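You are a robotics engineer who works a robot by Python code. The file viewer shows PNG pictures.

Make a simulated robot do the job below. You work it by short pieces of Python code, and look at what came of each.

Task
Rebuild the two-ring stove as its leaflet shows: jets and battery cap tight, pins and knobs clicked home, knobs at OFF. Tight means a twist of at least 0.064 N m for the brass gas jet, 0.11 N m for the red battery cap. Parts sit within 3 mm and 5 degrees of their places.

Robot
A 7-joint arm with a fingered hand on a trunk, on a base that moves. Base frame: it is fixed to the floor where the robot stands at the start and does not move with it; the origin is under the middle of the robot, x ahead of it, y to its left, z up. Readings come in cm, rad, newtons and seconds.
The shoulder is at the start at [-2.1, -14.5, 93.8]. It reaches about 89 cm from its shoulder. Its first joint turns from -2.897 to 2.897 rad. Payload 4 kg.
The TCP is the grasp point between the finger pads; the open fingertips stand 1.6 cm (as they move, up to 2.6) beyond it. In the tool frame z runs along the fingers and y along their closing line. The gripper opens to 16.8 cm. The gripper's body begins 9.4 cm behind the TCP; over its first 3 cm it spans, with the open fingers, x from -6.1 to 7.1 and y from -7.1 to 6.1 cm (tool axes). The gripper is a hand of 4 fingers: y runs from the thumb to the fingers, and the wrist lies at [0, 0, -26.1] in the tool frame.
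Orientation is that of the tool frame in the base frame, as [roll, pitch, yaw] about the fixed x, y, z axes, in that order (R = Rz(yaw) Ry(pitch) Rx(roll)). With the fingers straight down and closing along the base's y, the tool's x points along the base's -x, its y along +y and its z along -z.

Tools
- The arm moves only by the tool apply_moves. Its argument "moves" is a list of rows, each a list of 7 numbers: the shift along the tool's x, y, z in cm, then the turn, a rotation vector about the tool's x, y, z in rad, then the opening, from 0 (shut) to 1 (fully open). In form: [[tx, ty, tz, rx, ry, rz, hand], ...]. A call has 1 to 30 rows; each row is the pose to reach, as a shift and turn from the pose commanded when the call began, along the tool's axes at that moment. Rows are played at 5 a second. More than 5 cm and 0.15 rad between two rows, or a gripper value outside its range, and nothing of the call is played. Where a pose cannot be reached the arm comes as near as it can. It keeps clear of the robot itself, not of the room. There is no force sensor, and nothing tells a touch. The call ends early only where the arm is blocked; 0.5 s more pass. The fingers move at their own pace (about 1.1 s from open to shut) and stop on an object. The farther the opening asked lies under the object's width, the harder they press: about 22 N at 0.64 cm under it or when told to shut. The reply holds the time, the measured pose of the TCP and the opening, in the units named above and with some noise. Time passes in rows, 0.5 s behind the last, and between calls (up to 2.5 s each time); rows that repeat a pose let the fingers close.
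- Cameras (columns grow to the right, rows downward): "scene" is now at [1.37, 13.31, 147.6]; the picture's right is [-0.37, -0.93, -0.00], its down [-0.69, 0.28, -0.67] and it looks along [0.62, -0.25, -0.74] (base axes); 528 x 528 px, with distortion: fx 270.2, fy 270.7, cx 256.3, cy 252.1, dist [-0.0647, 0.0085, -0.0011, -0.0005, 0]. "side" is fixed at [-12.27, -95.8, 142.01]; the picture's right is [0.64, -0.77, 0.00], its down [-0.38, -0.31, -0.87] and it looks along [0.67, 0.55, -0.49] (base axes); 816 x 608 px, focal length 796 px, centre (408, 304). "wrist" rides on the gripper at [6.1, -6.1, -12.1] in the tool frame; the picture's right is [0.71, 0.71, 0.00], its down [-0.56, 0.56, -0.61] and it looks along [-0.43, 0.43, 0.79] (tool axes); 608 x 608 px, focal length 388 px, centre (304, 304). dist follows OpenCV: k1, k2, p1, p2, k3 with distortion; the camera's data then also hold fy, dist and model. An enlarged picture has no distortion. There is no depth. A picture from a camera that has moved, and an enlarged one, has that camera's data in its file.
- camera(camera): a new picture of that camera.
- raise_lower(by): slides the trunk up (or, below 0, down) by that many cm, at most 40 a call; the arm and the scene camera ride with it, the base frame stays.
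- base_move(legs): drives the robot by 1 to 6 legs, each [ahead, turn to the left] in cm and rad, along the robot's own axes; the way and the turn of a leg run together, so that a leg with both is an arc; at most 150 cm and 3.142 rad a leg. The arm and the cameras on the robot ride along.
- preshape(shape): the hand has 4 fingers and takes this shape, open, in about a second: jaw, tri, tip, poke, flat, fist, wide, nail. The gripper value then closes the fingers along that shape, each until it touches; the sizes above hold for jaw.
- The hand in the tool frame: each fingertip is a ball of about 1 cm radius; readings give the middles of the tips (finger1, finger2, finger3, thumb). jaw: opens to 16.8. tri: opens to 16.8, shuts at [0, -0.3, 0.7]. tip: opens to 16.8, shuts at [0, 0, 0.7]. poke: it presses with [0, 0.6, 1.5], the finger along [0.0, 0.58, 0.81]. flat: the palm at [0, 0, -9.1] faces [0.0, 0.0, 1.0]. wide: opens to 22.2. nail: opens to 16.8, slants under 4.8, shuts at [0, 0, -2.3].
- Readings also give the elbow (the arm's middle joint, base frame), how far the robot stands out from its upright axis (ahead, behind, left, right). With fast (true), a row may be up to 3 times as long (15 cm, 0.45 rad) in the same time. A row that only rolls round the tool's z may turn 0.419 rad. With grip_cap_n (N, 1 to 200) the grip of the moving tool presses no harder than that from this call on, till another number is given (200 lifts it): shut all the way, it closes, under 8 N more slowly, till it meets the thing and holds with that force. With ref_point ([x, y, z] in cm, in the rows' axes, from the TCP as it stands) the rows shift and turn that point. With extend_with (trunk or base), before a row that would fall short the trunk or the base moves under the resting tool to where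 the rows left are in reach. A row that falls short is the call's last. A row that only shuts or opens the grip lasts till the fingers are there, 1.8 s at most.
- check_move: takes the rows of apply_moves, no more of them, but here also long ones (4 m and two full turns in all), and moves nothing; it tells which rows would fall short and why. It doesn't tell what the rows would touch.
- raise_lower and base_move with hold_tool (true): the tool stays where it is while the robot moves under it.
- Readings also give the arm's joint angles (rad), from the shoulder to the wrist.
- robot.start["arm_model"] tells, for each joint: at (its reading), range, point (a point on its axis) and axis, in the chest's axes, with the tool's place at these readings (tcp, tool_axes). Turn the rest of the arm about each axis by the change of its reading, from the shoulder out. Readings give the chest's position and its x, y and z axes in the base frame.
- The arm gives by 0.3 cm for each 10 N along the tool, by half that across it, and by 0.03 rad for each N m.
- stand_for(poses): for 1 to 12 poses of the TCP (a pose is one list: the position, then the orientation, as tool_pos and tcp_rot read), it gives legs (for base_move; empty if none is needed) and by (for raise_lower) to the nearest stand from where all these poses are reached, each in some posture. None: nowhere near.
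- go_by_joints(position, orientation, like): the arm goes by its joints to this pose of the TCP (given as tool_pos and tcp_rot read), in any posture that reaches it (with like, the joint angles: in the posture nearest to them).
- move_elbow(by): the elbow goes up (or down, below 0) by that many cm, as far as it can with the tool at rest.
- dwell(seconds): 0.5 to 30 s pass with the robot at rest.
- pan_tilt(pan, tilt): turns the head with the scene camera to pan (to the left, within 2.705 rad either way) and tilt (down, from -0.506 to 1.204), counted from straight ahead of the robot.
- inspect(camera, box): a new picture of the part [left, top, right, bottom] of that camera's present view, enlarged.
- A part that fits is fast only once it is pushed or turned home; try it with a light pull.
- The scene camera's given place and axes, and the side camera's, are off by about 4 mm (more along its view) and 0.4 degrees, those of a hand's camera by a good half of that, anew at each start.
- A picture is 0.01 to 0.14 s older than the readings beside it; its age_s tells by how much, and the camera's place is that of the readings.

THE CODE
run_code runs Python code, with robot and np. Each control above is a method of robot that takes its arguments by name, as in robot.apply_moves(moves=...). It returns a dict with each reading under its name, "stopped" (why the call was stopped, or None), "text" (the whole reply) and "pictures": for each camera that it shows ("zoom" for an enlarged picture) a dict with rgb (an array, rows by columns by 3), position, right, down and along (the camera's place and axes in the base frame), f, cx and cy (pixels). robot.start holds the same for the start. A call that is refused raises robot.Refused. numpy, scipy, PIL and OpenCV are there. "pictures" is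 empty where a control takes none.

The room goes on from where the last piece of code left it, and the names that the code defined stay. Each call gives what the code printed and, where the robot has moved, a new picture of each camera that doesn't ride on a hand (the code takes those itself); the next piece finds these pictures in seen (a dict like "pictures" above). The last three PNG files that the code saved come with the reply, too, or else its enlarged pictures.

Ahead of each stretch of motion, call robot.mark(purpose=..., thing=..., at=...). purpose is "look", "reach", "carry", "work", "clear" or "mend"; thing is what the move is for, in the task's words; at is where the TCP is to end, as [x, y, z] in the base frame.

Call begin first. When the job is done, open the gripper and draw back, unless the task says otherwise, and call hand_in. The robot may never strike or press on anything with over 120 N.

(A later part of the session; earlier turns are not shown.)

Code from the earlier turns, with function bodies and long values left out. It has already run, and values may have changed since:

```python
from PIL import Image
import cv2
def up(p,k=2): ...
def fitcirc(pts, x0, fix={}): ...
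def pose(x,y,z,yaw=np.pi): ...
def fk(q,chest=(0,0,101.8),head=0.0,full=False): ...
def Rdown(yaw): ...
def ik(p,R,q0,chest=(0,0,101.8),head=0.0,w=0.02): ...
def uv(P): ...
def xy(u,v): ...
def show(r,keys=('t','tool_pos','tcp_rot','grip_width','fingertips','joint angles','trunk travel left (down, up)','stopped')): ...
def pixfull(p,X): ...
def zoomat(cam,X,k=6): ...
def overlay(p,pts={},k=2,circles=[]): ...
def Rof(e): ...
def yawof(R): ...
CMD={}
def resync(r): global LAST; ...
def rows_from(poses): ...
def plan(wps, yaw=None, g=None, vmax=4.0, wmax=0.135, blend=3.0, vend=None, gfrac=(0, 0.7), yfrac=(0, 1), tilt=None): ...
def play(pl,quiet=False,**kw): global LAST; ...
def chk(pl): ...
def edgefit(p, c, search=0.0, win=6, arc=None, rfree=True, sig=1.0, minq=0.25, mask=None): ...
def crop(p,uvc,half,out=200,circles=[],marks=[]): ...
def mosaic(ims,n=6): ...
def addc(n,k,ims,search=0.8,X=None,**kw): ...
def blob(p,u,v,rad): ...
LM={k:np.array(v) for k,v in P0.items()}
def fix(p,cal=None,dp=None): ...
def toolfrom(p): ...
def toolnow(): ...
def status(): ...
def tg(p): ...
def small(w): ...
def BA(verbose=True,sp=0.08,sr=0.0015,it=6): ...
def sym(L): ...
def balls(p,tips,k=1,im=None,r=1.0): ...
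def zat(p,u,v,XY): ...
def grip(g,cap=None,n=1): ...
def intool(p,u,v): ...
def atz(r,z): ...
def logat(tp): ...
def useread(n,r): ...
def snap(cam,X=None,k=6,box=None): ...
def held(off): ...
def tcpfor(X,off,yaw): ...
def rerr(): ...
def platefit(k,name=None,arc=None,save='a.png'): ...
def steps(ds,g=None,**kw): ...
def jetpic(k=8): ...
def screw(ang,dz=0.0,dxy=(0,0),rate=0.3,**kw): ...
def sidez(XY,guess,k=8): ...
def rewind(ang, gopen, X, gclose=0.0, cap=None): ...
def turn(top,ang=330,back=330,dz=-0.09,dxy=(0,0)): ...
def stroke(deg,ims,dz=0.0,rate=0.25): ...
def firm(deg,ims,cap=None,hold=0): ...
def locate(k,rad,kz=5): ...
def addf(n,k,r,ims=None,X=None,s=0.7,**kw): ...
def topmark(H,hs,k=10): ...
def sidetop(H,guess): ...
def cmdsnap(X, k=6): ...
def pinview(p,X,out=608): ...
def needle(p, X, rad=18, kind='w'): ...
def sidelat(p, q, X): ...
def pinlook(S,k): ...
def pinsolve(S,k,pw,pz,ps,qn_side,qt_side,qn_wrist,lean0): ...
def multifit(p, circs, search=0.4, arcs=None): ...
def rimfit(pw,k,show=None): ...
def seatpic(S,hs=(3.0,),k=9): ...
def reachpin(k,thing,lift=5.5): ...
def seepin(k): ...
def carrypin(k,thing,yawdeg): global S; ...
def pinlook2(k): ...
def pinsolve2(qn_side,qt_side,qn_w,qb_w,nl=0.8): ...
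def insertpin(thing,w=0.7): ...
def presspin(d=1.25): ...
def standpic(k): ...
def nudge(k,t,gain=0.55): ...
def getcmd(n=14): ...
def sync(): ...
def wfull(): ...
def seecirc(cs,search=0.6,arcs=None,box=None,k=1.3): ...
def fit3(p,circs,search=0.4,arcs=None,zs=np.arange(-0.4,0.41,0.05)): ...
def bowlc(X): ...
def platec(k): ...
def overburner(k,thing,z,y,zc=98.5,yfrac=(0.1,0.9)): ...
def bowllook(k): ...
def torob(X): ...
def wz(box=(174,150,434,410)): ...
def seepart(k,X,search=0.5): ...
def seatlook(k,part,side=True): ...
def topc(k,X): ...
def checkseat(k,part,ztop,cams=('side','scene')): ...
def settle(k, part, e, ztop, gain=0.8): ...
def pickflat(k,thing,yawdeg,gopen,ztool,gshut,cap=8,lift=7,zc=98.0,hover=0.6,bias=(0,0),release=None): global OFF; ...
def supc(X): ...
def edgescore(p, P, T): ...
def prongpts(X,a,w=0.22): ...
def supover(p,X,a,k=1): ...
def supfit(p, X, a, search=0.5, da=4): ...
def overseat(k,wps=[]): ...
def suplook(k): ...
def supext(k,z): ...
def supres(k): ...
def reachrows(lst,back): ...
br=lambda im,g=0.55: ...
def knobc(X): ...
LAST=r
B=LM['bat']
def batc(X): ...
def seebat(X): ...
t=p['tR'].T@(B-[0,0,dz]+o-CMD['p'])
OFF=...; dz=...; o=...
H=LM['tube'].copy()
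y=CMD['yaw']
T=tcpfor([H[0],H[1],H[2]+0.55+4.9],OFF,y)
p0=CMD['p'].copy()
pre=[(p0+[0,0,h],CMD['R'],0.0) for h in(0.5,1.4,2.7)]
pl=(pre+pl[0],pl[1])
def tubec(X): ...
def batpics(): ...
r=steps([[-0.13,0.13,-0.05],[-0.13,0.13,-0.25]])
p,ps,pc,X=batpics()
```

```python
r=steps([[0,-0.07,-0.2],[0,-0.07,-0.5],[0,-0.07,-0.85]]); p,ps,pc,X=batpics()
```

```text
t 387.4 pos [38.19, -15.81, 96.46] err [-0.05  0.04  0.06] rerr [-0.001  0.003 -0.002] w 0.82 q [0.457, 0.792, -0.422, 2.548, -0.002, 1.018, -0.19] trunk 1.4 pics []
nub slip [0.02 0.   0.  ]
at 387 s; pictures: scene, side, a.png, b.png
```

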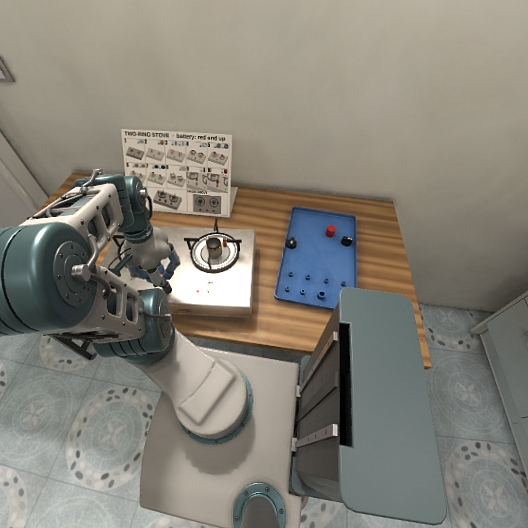

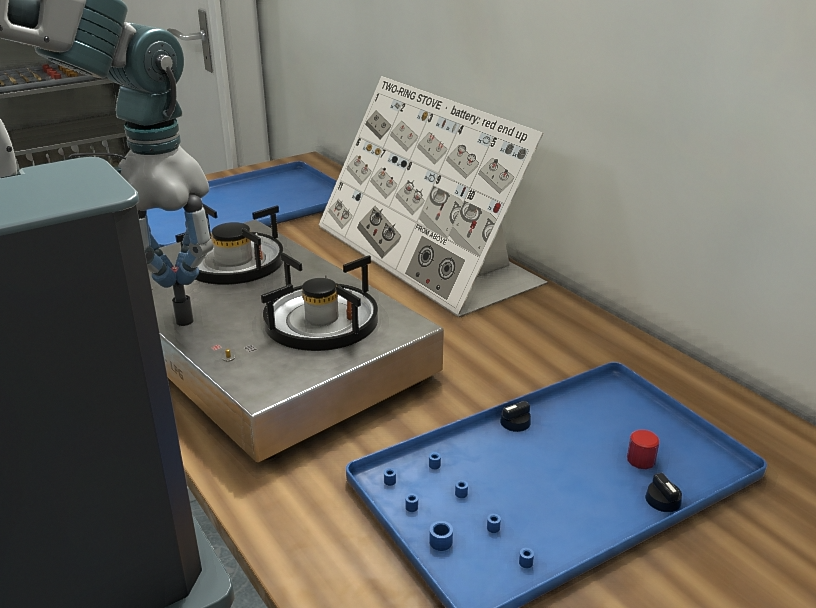

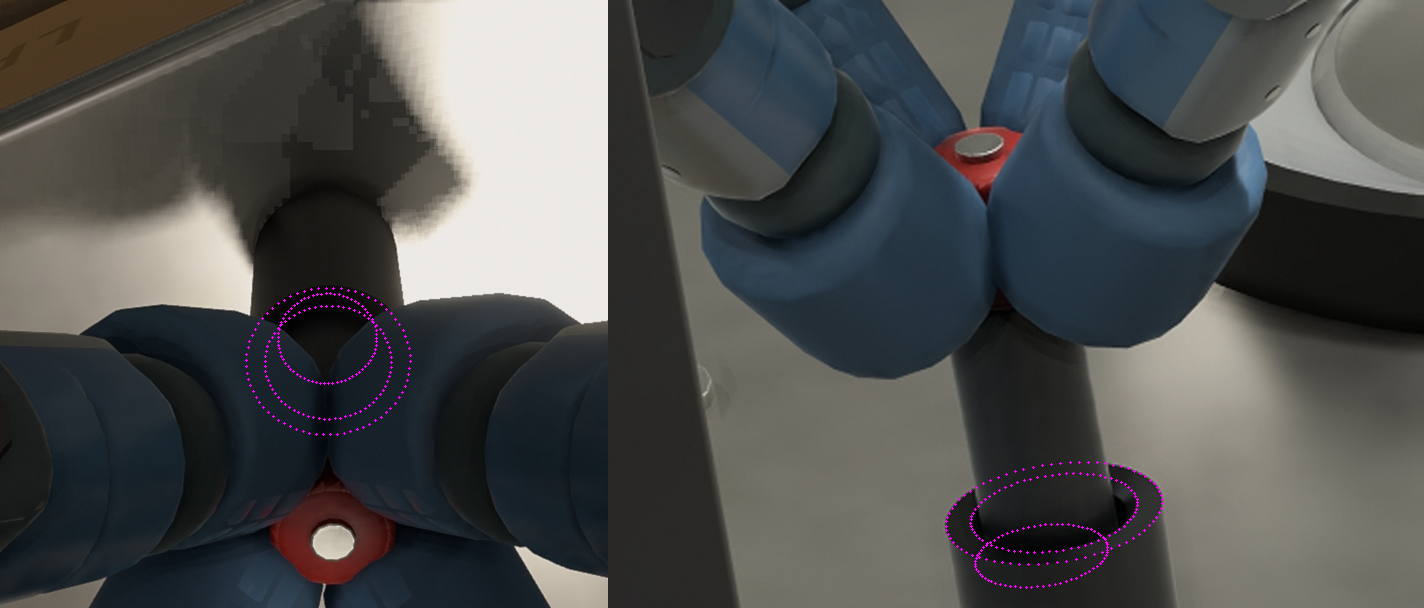

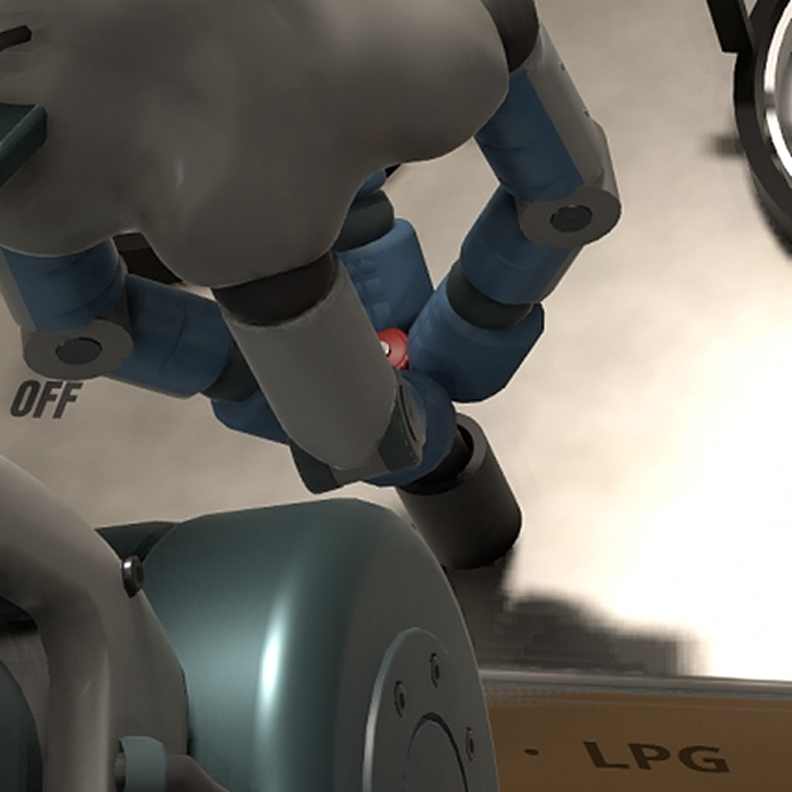

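```python
r=steps([[0.08,-0.05,-0.5],[0.15,-0.09,-1.2],[0.2,-0.11,-1.9],[0.2,-0.11,-2.35],[0.2,-0.11,-2.6]]); p,ps,pc,X=batpics(); print(LAST['tool_pos'][2]-OFF[2])
```

```text
t 388.9 pos [38.48, -15.8, 93.85] err [0.04 0.16 0.05] rerr [-0.001  0.003 -0.002] w 0.92 q [0.361, 0.946, -0.295, 2.557, -0.002, 0.883, -0.25] trunk 1.4 pics []
nub slip [ 0.025 -0.005  0.   ]
93.84014453242298
at 389 s; pictures: scene, side, a.png, b.png
```

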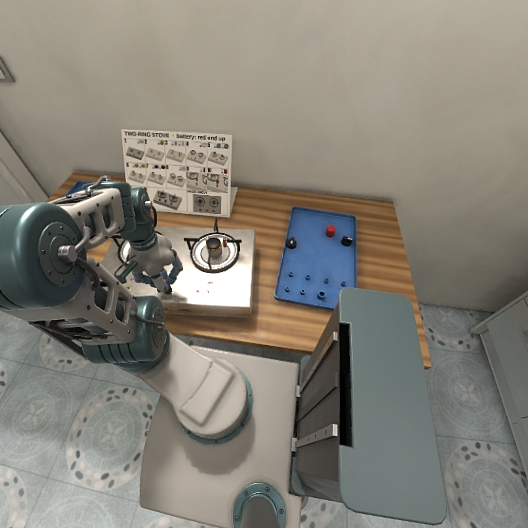

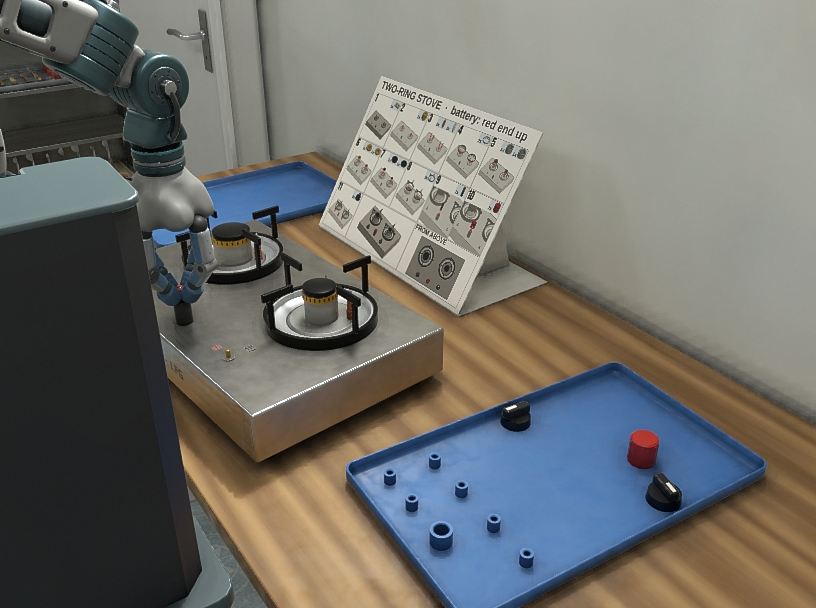

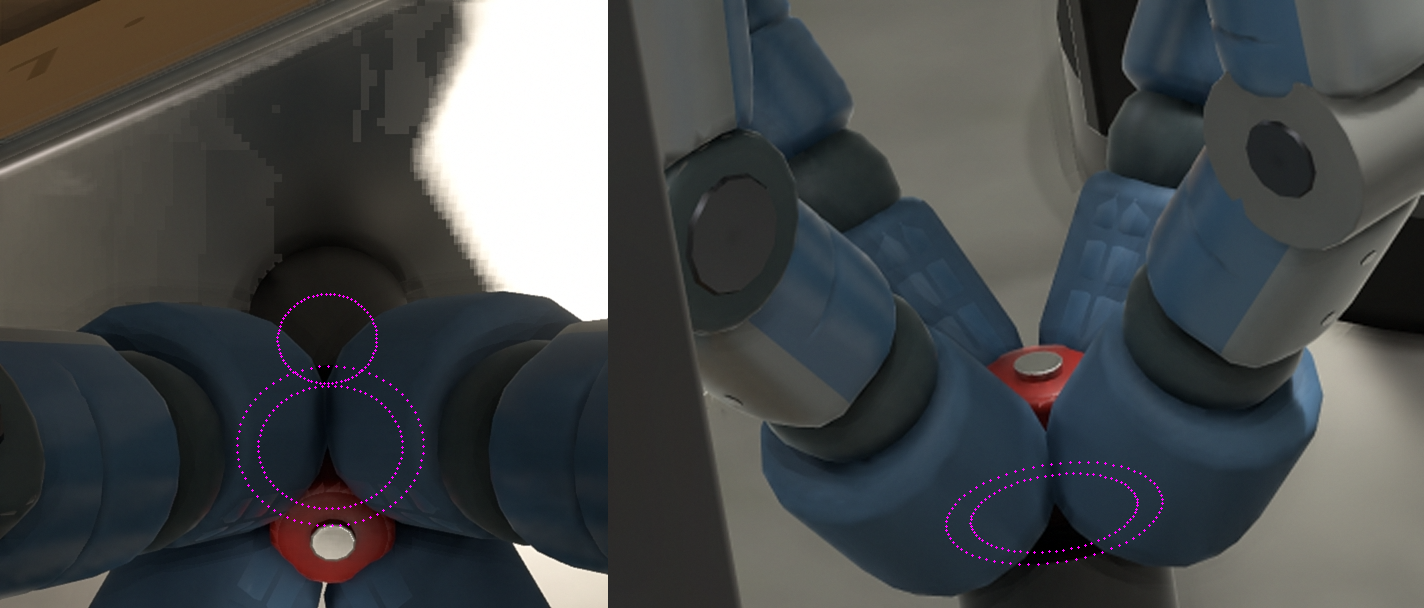

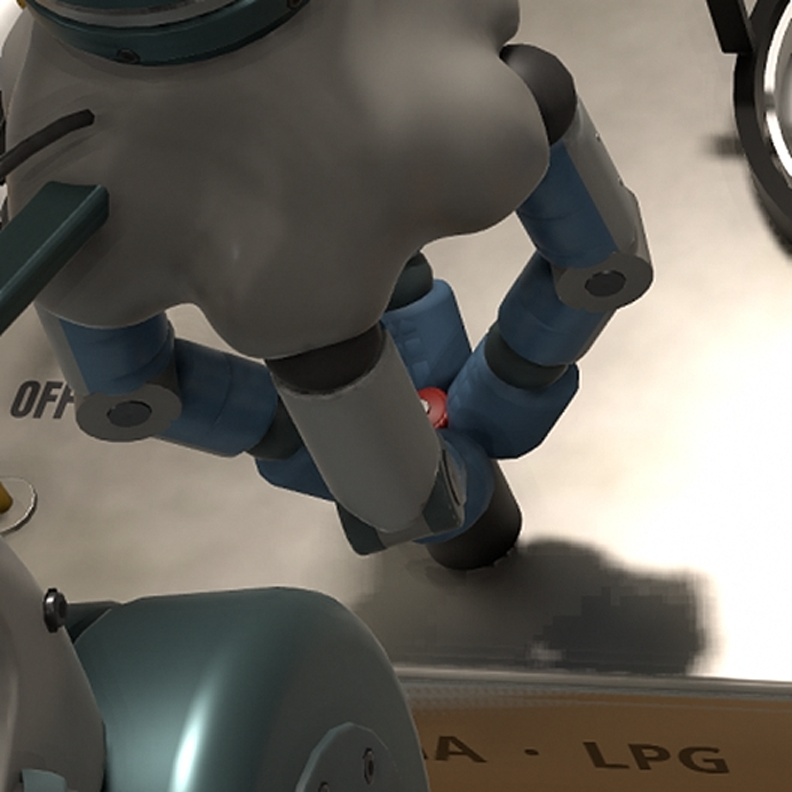

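```python
r=steps([[0,0,-0.15],[0,0,-0.3]])
def nubz():
    ps=snap('side',H+[0,0,1],12); pf=fix(ps); zs=np.arange(92.8,94.4,0.02); th=np.linspace(0,2*np.pi,40)
    best=max(((edgescore(ps,np.c_[H[0]+d*0.84+0.25*np.cos(th),H[1]-d*0.54+0.25*np.sin(th),z+0*th],np.c_[-np.sin(th),np.cos(th),0*th]),z,d) for z in zs for d in np.arange(-0.2,0.21,0.02))); print('nub z, lateral',best); return overlay(pf,{},1,tubec(H)+[[H[0]+best[2]*.84,H[1]-best[2]*.54,best[1],0.25]])
i1=nubz()
robot.mark(purpose='clear',thing='battery',at=list(np.round(CMD['p'],1)))
r=grip(0.25); i2=nubz(); Image.fromarray(np.hstack([i1,i2])).save('a.png')
```

```text
t 389.9 pos [38.4, -16.0, 93.52] err [-0.04 -0.04  0.02] rerr [-0.001  0.003  0.   ] w 0.98 q [0.309, 1.023, -0.255, 2.534, -0.002, 0.864, -0.272] trunk 1.4 pics []
nub z, lateral (np.float64(14.041820446361147), np.float64(93.65999999999983), np.float64(0.07999999999999985))
t 391.1 pos [38.52, -15.84, 93.51] err [0.08 0.12 0.01] rerr [-0.002  0.002 -0.002] w 4.23 q [0.309, 1.023, -0.255, 2.536, 0.0, 0.86, -0.272] trunk 1.4 pics []
tips [[3.14, -0.07, 0.48], [0.02, 3.07, 0.69], [-2.97, 0.02, 0.61], [0.06, -3.04, 0.71]]
nub z, lateral (np.float64(13.853926360465028), np.float64(93.65999999999983), np.float64(-1.1102230246251565e-16))
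at 391 s; pictures: scene, side, a.png
```

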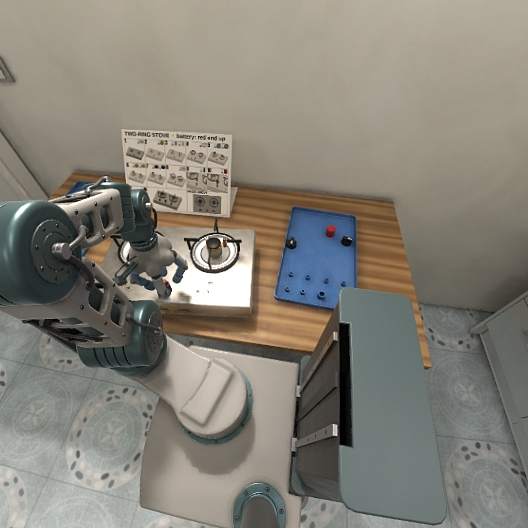

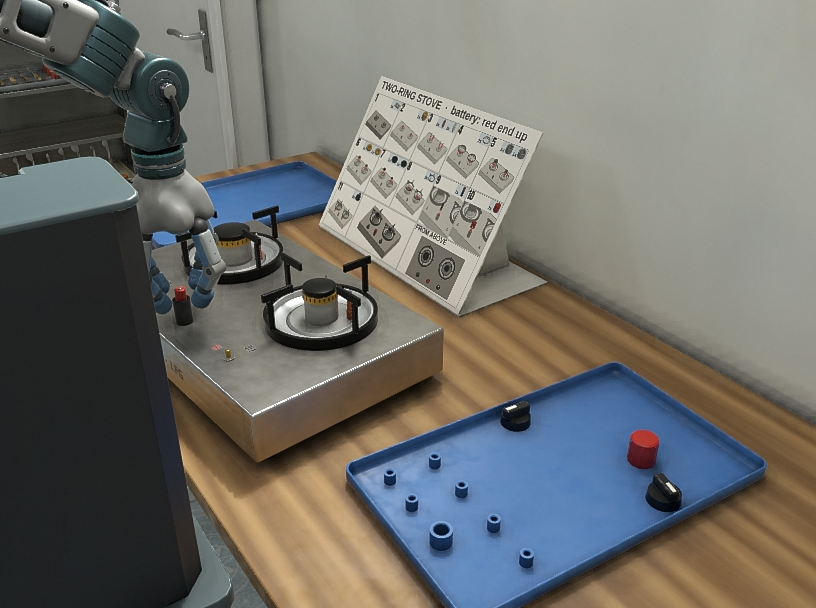

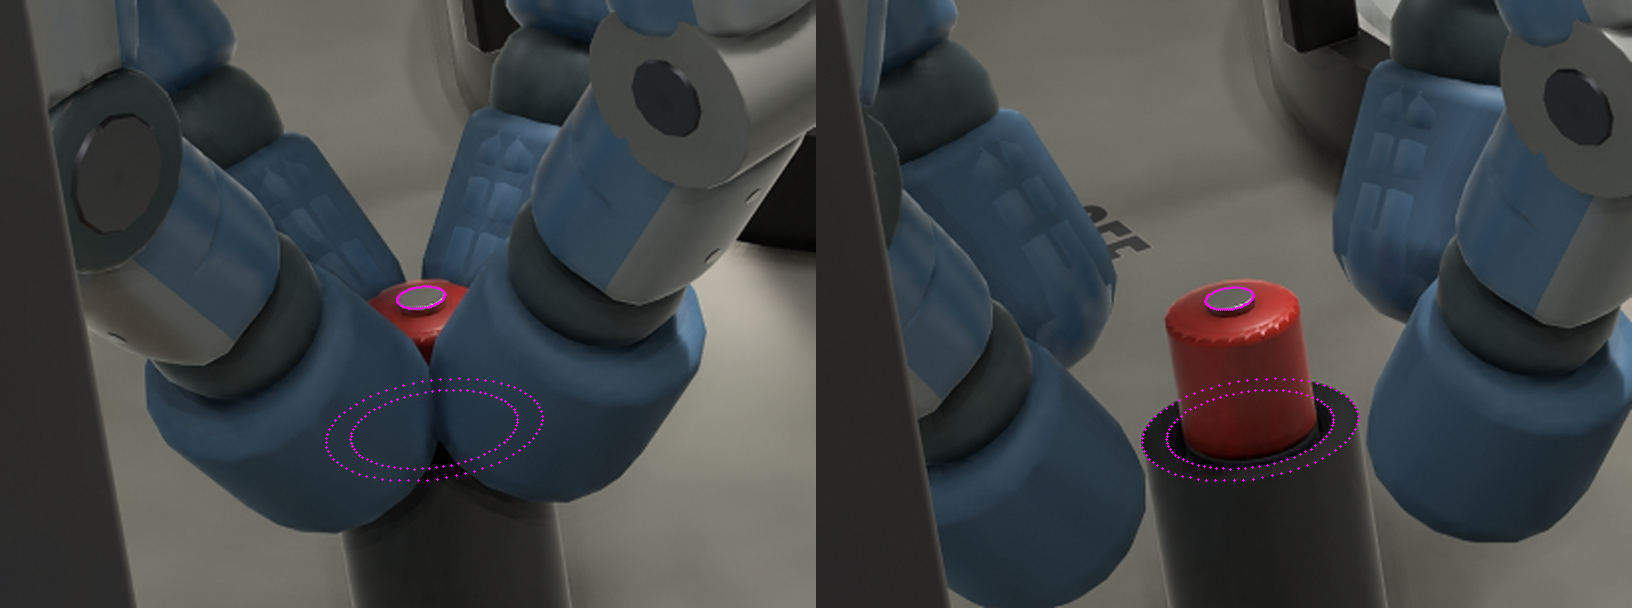

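```python
def redc(X): return [[*X,1.39],[X[0],X[1],X[2]-0.2,1.6]]
X=LM['red']; y=np.radians(180); T=X+[0,0,-0.45]
pl=plan([CMD['p']+[0,0,7],[50,-42,100],[T[0]-0.7,T[1]+1,91],T+[0,0,1.0]],yaw=y,g=0.27,blend=4,yfrac=(0.12,0.85),vmax=4.0)
print(robot.check_move(moves=rows_from(pl[0]))['text'][:160],len(pl[0]))
robot.mark(purpose='reach',thing='red battery cap',at=list(np.round(T,1)))
r=play(pl)
def seered(X):
    p=wz(); dz=LAST['tool_pos'][2]-CMD['p'][2]; X=X-[0,0,dz]; o=fit3(p,redc(X),0.5,zs=np.arange(-0.15,0.16,0.05)); t=p['tR'].T@(X+o-CMD['p']); print('red in tool',t,'off',o); return t,overlay(fix(p),{},1,redc(X+o))
t,im=seered(X); Image.fromarray(im).save('a.png')
```

```text
every row is in reach
fingertips at the last pose, as now bent (base frame): [[57.6, -71.0, 83.7], [60.7, -67.9, 83.6], [63.7, -71.0, 83.6], [60.7, -74.1, 83.6] 21
t 395.9 pos [60.74, -71.08, 84.43] err [-0.06 -0.11  0.04] rerr [0.004 0.003 0.002] w 4.37 q [1.606, 0.463, 1.073, 0.906, 0.0, 1.166, -2.361] trunk 1.4 pics []
red in tool [0.06  0.078 0.64 ] off [-0.062  0.08  -0.05 ]
at 396 s; pictures: scene, side, a.png
```

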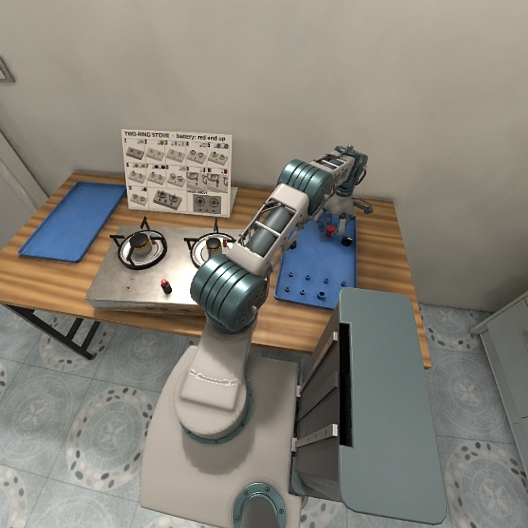

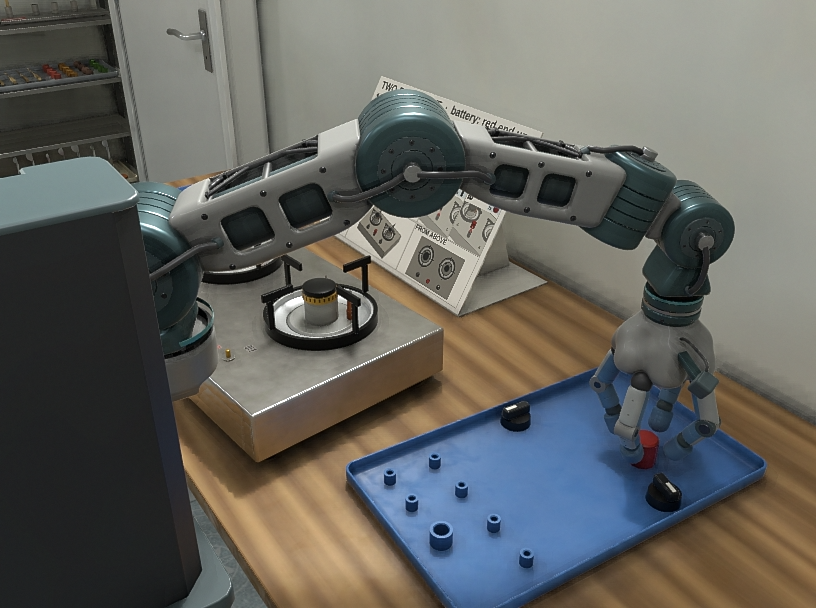

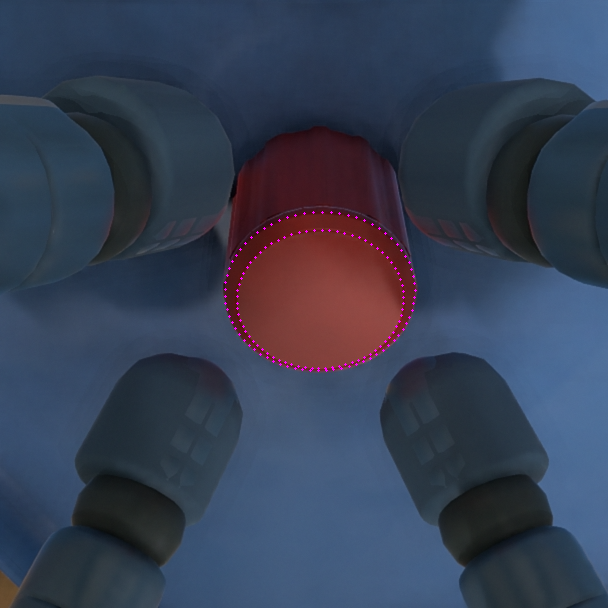

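```python
r=steps([[0,0,-0.55],[0,0,-1.05]]); t,im=seered(X)
if np.linalg.norm(t[:2]-[0.03,0.08])<0.25:
    r=grip(0.0,9); OFF,im2=seered(X); Image.fromarray(np.hstack([im,im2])).save('a.png')
    y=np.radians(238); T=tcpfor([H[0],H[1],93.66+0.45+3.2],OFF,y)
    pl=plan([CMD['p']+[0,0,8],[47,-44,100.5],[T[0],T[1],101],T],yaw=y,blend=4,yfrac=(0.3,0.9),vmax=4.0)
    print(robot.check_move(moves=rows_from(pl[0]))['text'][:160],len(pl[0])); print(np.round([p[0] for p in pl[0]],1))
```

```text
t 396.7 pos [60.73, -71.09, 83.31] err [-0.07 -0.12 -0.03] rerr [0.006 0.003 0.001] w 4.37 q [1.606, 0.463, 1.094, 0.909, 0.0, 1.141, -2.363] trunk 1.4 pics []
red in tool [ 0.033  0.074 -0.63 ] off [-0.031  0.07   0.1  ]
t 397.9 pos [60.73, -71.09, 83.32] err [-0.07 -0.12 -0.02] rerr [0.006 0.003 0.001] w 2.71 q [1.606, 0.463, 1.094, 0.909, 0.0, 1.141, -2.363] trunk 1.4 pics []
tips [[2.45, -0.02, 0.51], [0.02, 2.34, 0.69], [-2.22, -0.04, 0.69], [0.01, -2.18, 0.59]]
red in tool [ 0.078  0.094 -0.619] off [-0.076  0.09   0.1  ]
every row is in reach
fingertips at the last pose, as now bent (base frame): [[37.3, -17.9, 96.1], [36.7, -14.6, 96.1], [39.8, -14.0, 96.0], [40.5, -17.0, 96.1] 21
[[ 60.8 -71.   84.6]
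 [ 60.8 -71.   87.1]
 [ 60.3 -70.1  90.7]
 [ 58.9 -67.2  92.6]
 [ 57.2 -64.   93.7]
 [ 55.6 -60.7  94.8]
 [ 53.9 -57.5  95.9]
 [ 52.3 -54.3  97. ]
 [ 50.6 -51.   98.1]
 [ 48.9 -47.8  99.2]
 [ 47.4 -44.5 100.1]
 [ 46.1 -40.9 100.5]
 [ 45.  -37.3 100.6]
 [ 43.9 -33.6 100.7]
 [ 42.8 -30.  100.7]
 [ 41.8 -26.4 100.8]
 [ 40.7 -22.7 100.9]
 [ 39.6 -19.1 100.9]
 [ 38.7 -16.2  99.8]
 [ 38.6 -15.8  97.8]
 [ 38.6 -15.8  96.7]]
at 398 s; pictures: scene, side, a.png
```

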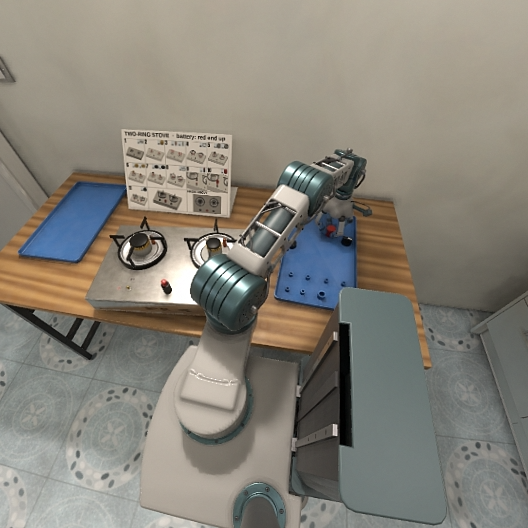

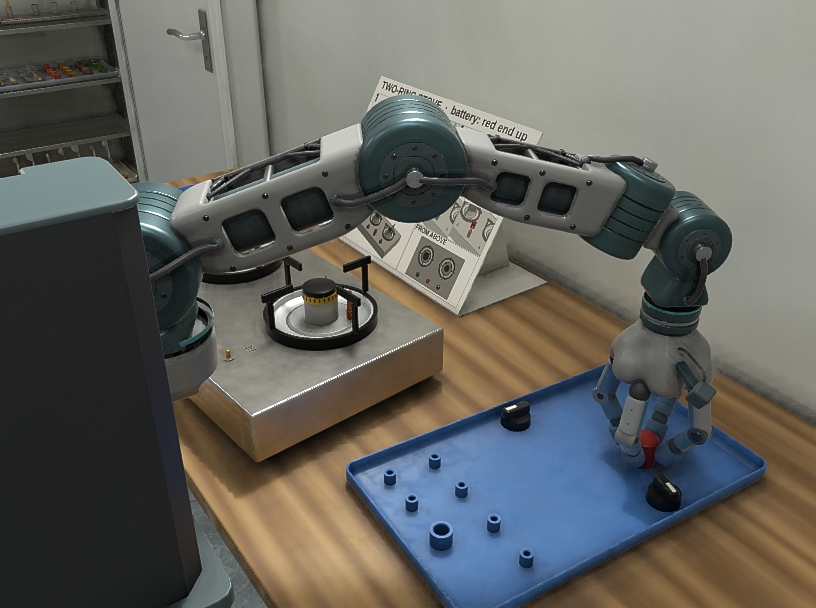

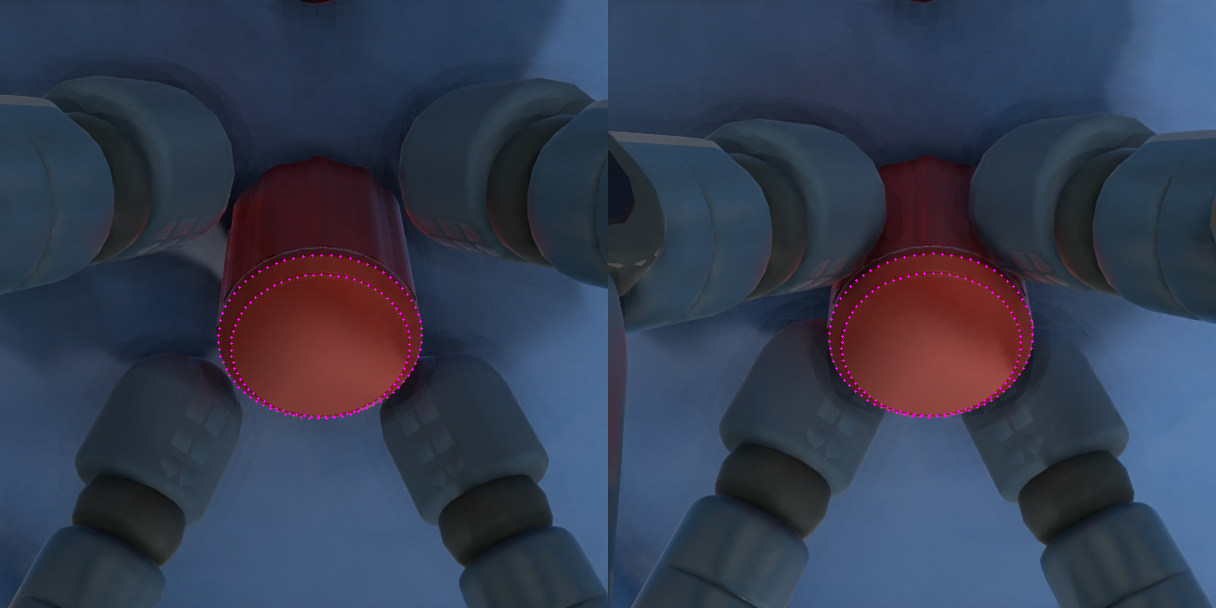

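```python
robot.mark(purpose='carry',thing='red battery cap',at=[round(T[0],1),round(T[1],1),93.8])
r=play(pl)
def redlook():
    p=wz((174,110,434,370)); pz=wz(); X0=CMD['p']+pz['tR']@OFF; o=fit3(pz,redc(X0),0.3,zs=np.arange(-0.2,0.21,0.05)); X=X0+o; dz=LAST['tool_pos'][2]-CMD['p'][2]
    az=CMD['yaw']+np.pi/4; ob=multifit(p,[[H[0],H[1],88.64-dz,1.14]],0.5,arcs=[(az-1.2,az+1.2)]); e=X[:2]-H[:2]-ob; print('slip',o,'wrist: cap - tube',e,'read',rerr(),'cap top z',X[2]+dz)
    ps=snap('side',H+[0,0,1],12); Xr=np.r_[H[:2]+e,X[2]+dz]
    Image.fromarray(np.hstack([overlay(fix(p),{},1,[[H[0]+ob[0],H[1]+ob[1],88.64-dz,1.14],[X[0],X[1],X[2]-3.2,1.62]]+redc(X)),overlay(fix(ps),{},1,tubec(H)[:1]+[[Xr[0],Xr[1],Xr[2]-3.2,1.62]]+redc(Xr))])).save('a.png'); return e,X
e,X=redlook()
```

```text
t 403.3 pos [38.66, -15.78, 96.83] err [0.05 0.03 0.14] rerr [ 0.002  0.002 -0.002] w 2.7 q [0.398, 0.892, -0.379, 2.505, -0.005, 1.018, -2.59] trunk 1.4 pics []
slip [0.025 0.014 0.05 ] wrist: cap - tube [ 0.026 -0.083] read [0.049 0.027 0.139] cap top z 97.49941755158716
at 403 s; pictures: scene, side, a.png
```

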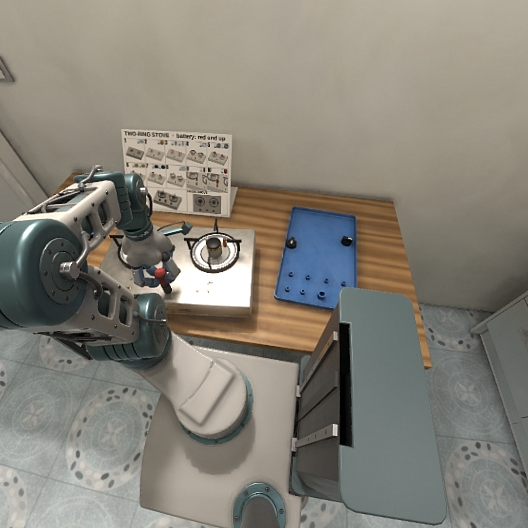

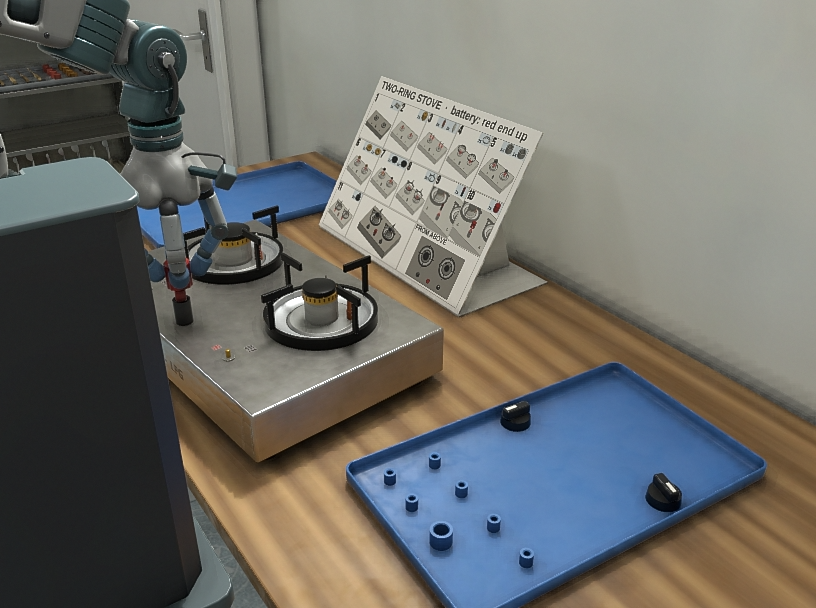

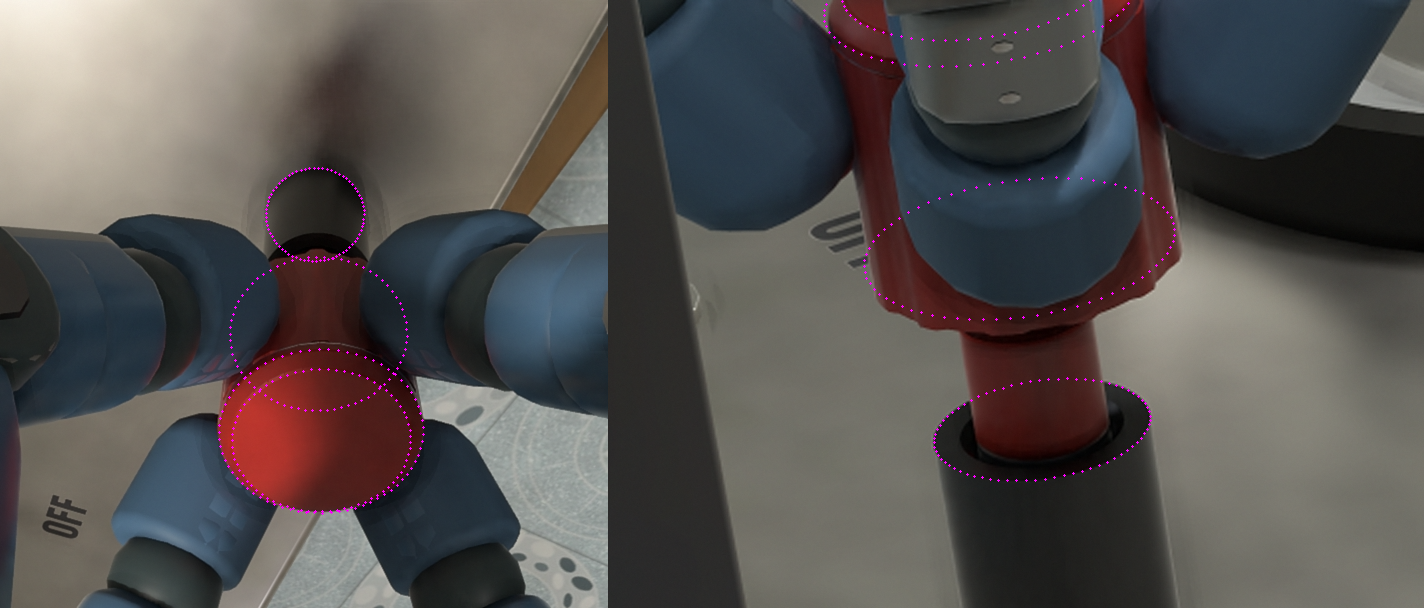

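```python
r=steps([[-0.09,0.08,-0.4],[-0.09,0.08,-1.0],[-0.09,0.08,-1.5],[-0.09,0.08,-1.8]]); e,X=redlook()
```

```text
t 404.4 pos [38.56, -15.87, 95.04] err [ 0.04 -0.14  0.15] rerr [0.003 0.001 0.   ] w 2.7 q [0.279, 1.061, -0.272, 2.487, -0.005, 0.929, -2.642] trunk 1.4 pics []
slip [0.025 0.013 0.05 ] wrist: cap - tube [-0.054  0.037] read [ 0.039 -0.143  0.149] cap top z 95.70933873956733
at 404 s; pictures: scene, side, a.png
```

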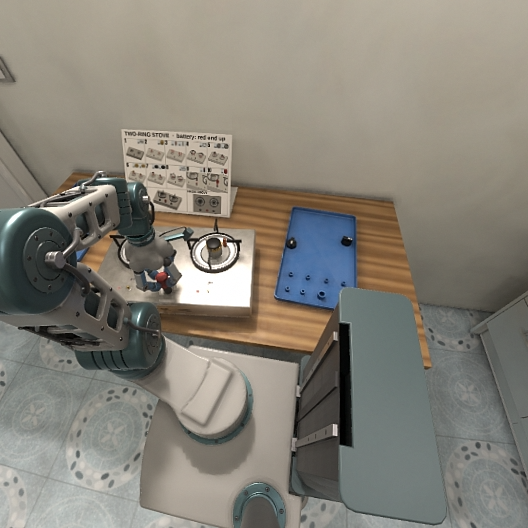

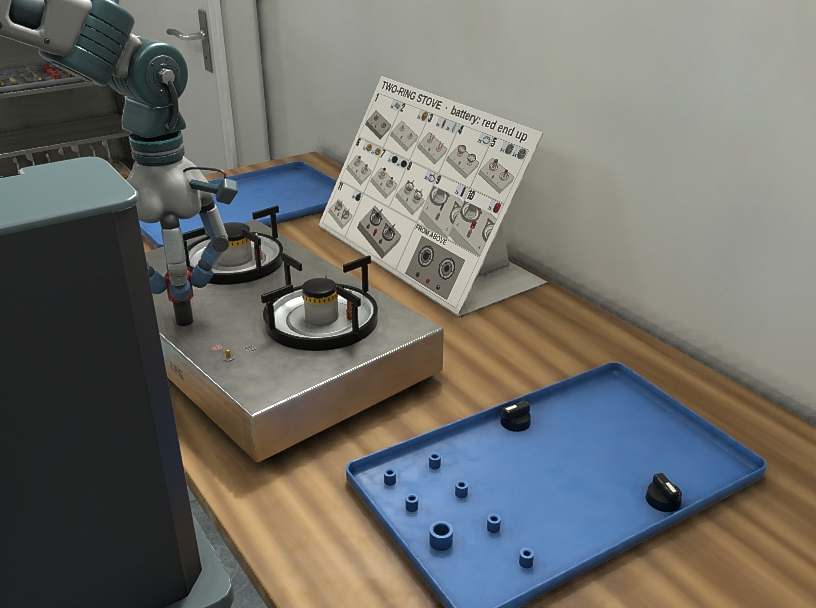

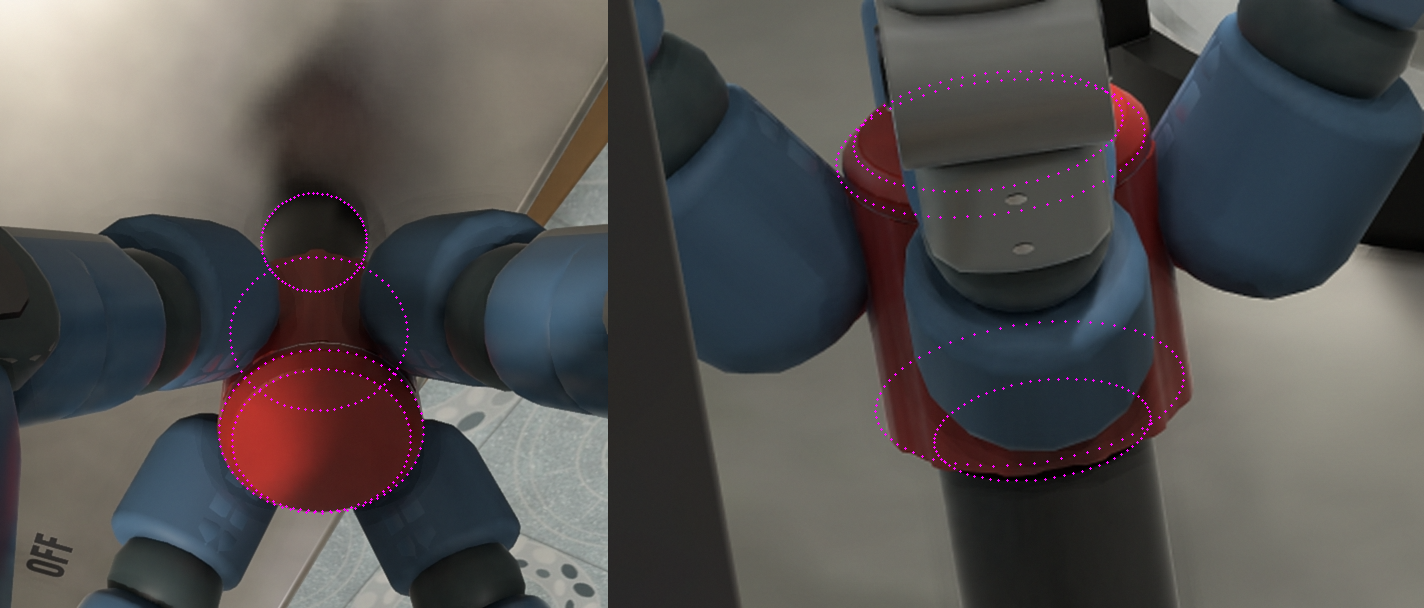

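```python
r=steps([[0,0,-0.3],[0,0,-0.6],[0,0,-0.9]]); e,X=redlook()
def capz():
    ps=snap('side',H+[0,0,1],12); th=np.linspace(0,2*np.pi,60); zs=np.arange(93.4,95.6,0.02)
    def sc(z,d):
        P=np.vstack([np.c_[H[0]+d*0.84+rr*np.cos(th),H[1]-d*0.54+rr*np.sin(th),zz+0*th] for rr,zz in((1.39,z),(1.6,z-0.2))]); return edgescore(ps,P,np.vstack([np.c_[-np.sin(th),np.cos(th),0*th]]*2))
    best=max((sc(z,d),z,d) for z in zs for d in np.arange(-0.2,0.21,0.04)); print('side: cap top z %.2f lateral %.2f'%best[1:]); return overlay(fix(ps),{},1,redc([H[0]+best[2]*.84,H[1]-best[2]*.54,best[1]]))
Image.fromarray(capz()).save('b.png')
```

```text
t 405.4 pos [38.68, -15.65, 93.99] err [ 0.16  0.08 -0.  ] rerr [ 0.003  0.    -0.004] w 2.69 q [0.194, 1.173, -0.195, 2.457, -0.005, 0.881, -2.669] trunk 1.4 pics []
slip [ 0.03  -0.003  0.1  ] wrist: cap - tube [-0.045  0.091] read [ 0.159  0.077 -0.001] cap top z 94.70924636846601
side: cap top z 94.86 lateral 0.00
at 405 s; pictures: scene, side, a.png, b.png
```

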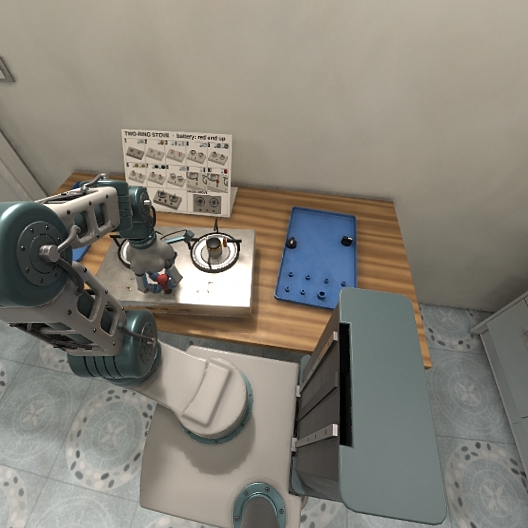

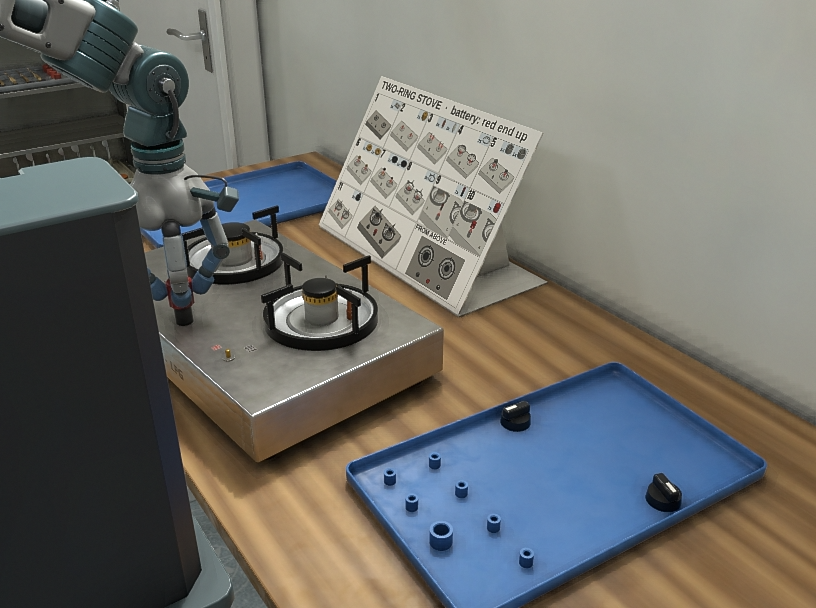

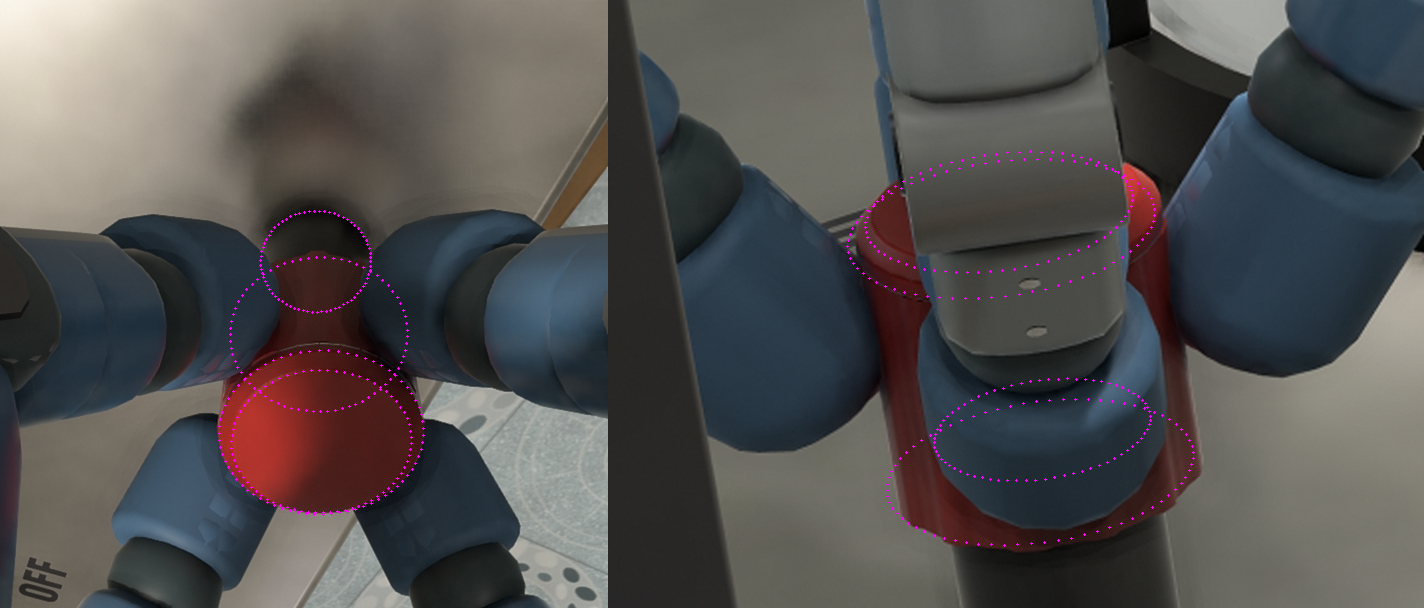

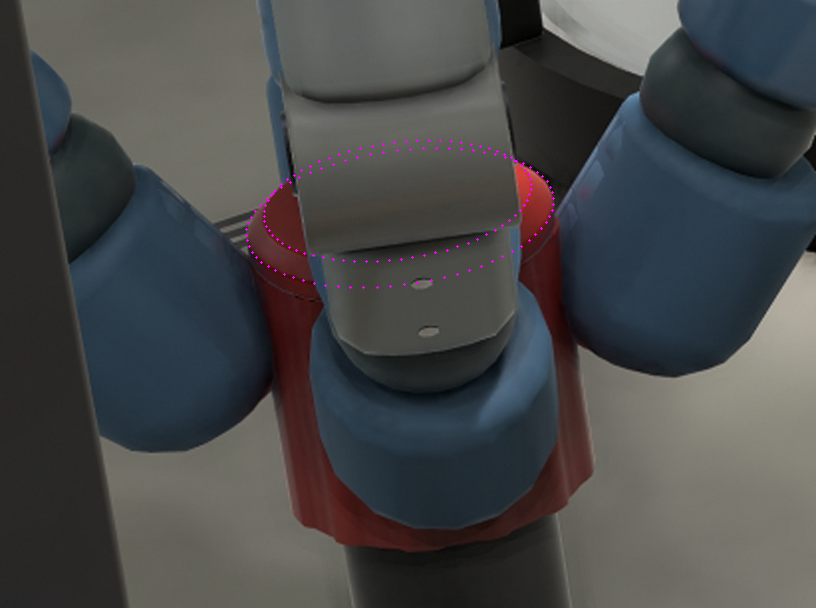

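```python
r=steps([[0,0,-0.25],[0,0,-0.5]]); e,X=redlook(); Image.fromarray(capz()).save('b.png')
```

```text
t 406.2 pos [38.49, -15.71, 93.95] err [-0.03  0.02  0.46] rerr [ 0.003 -0.004 -0.001] w 2.65 q [0.194, 1.175, -0.195, 2.463, -0.005, 0.871, -2.667] trunk 1.4 pics []
slip [0.034 0.035 0.15 ] wrist: cap - tube [-0.043  0.098] read [-0.031  0.017  0.459] cap top z 94.71870786213962
side: cap top z 94.86 lateral 0.00
at 406 s; pictures: scene, side, a.png, b.png
```

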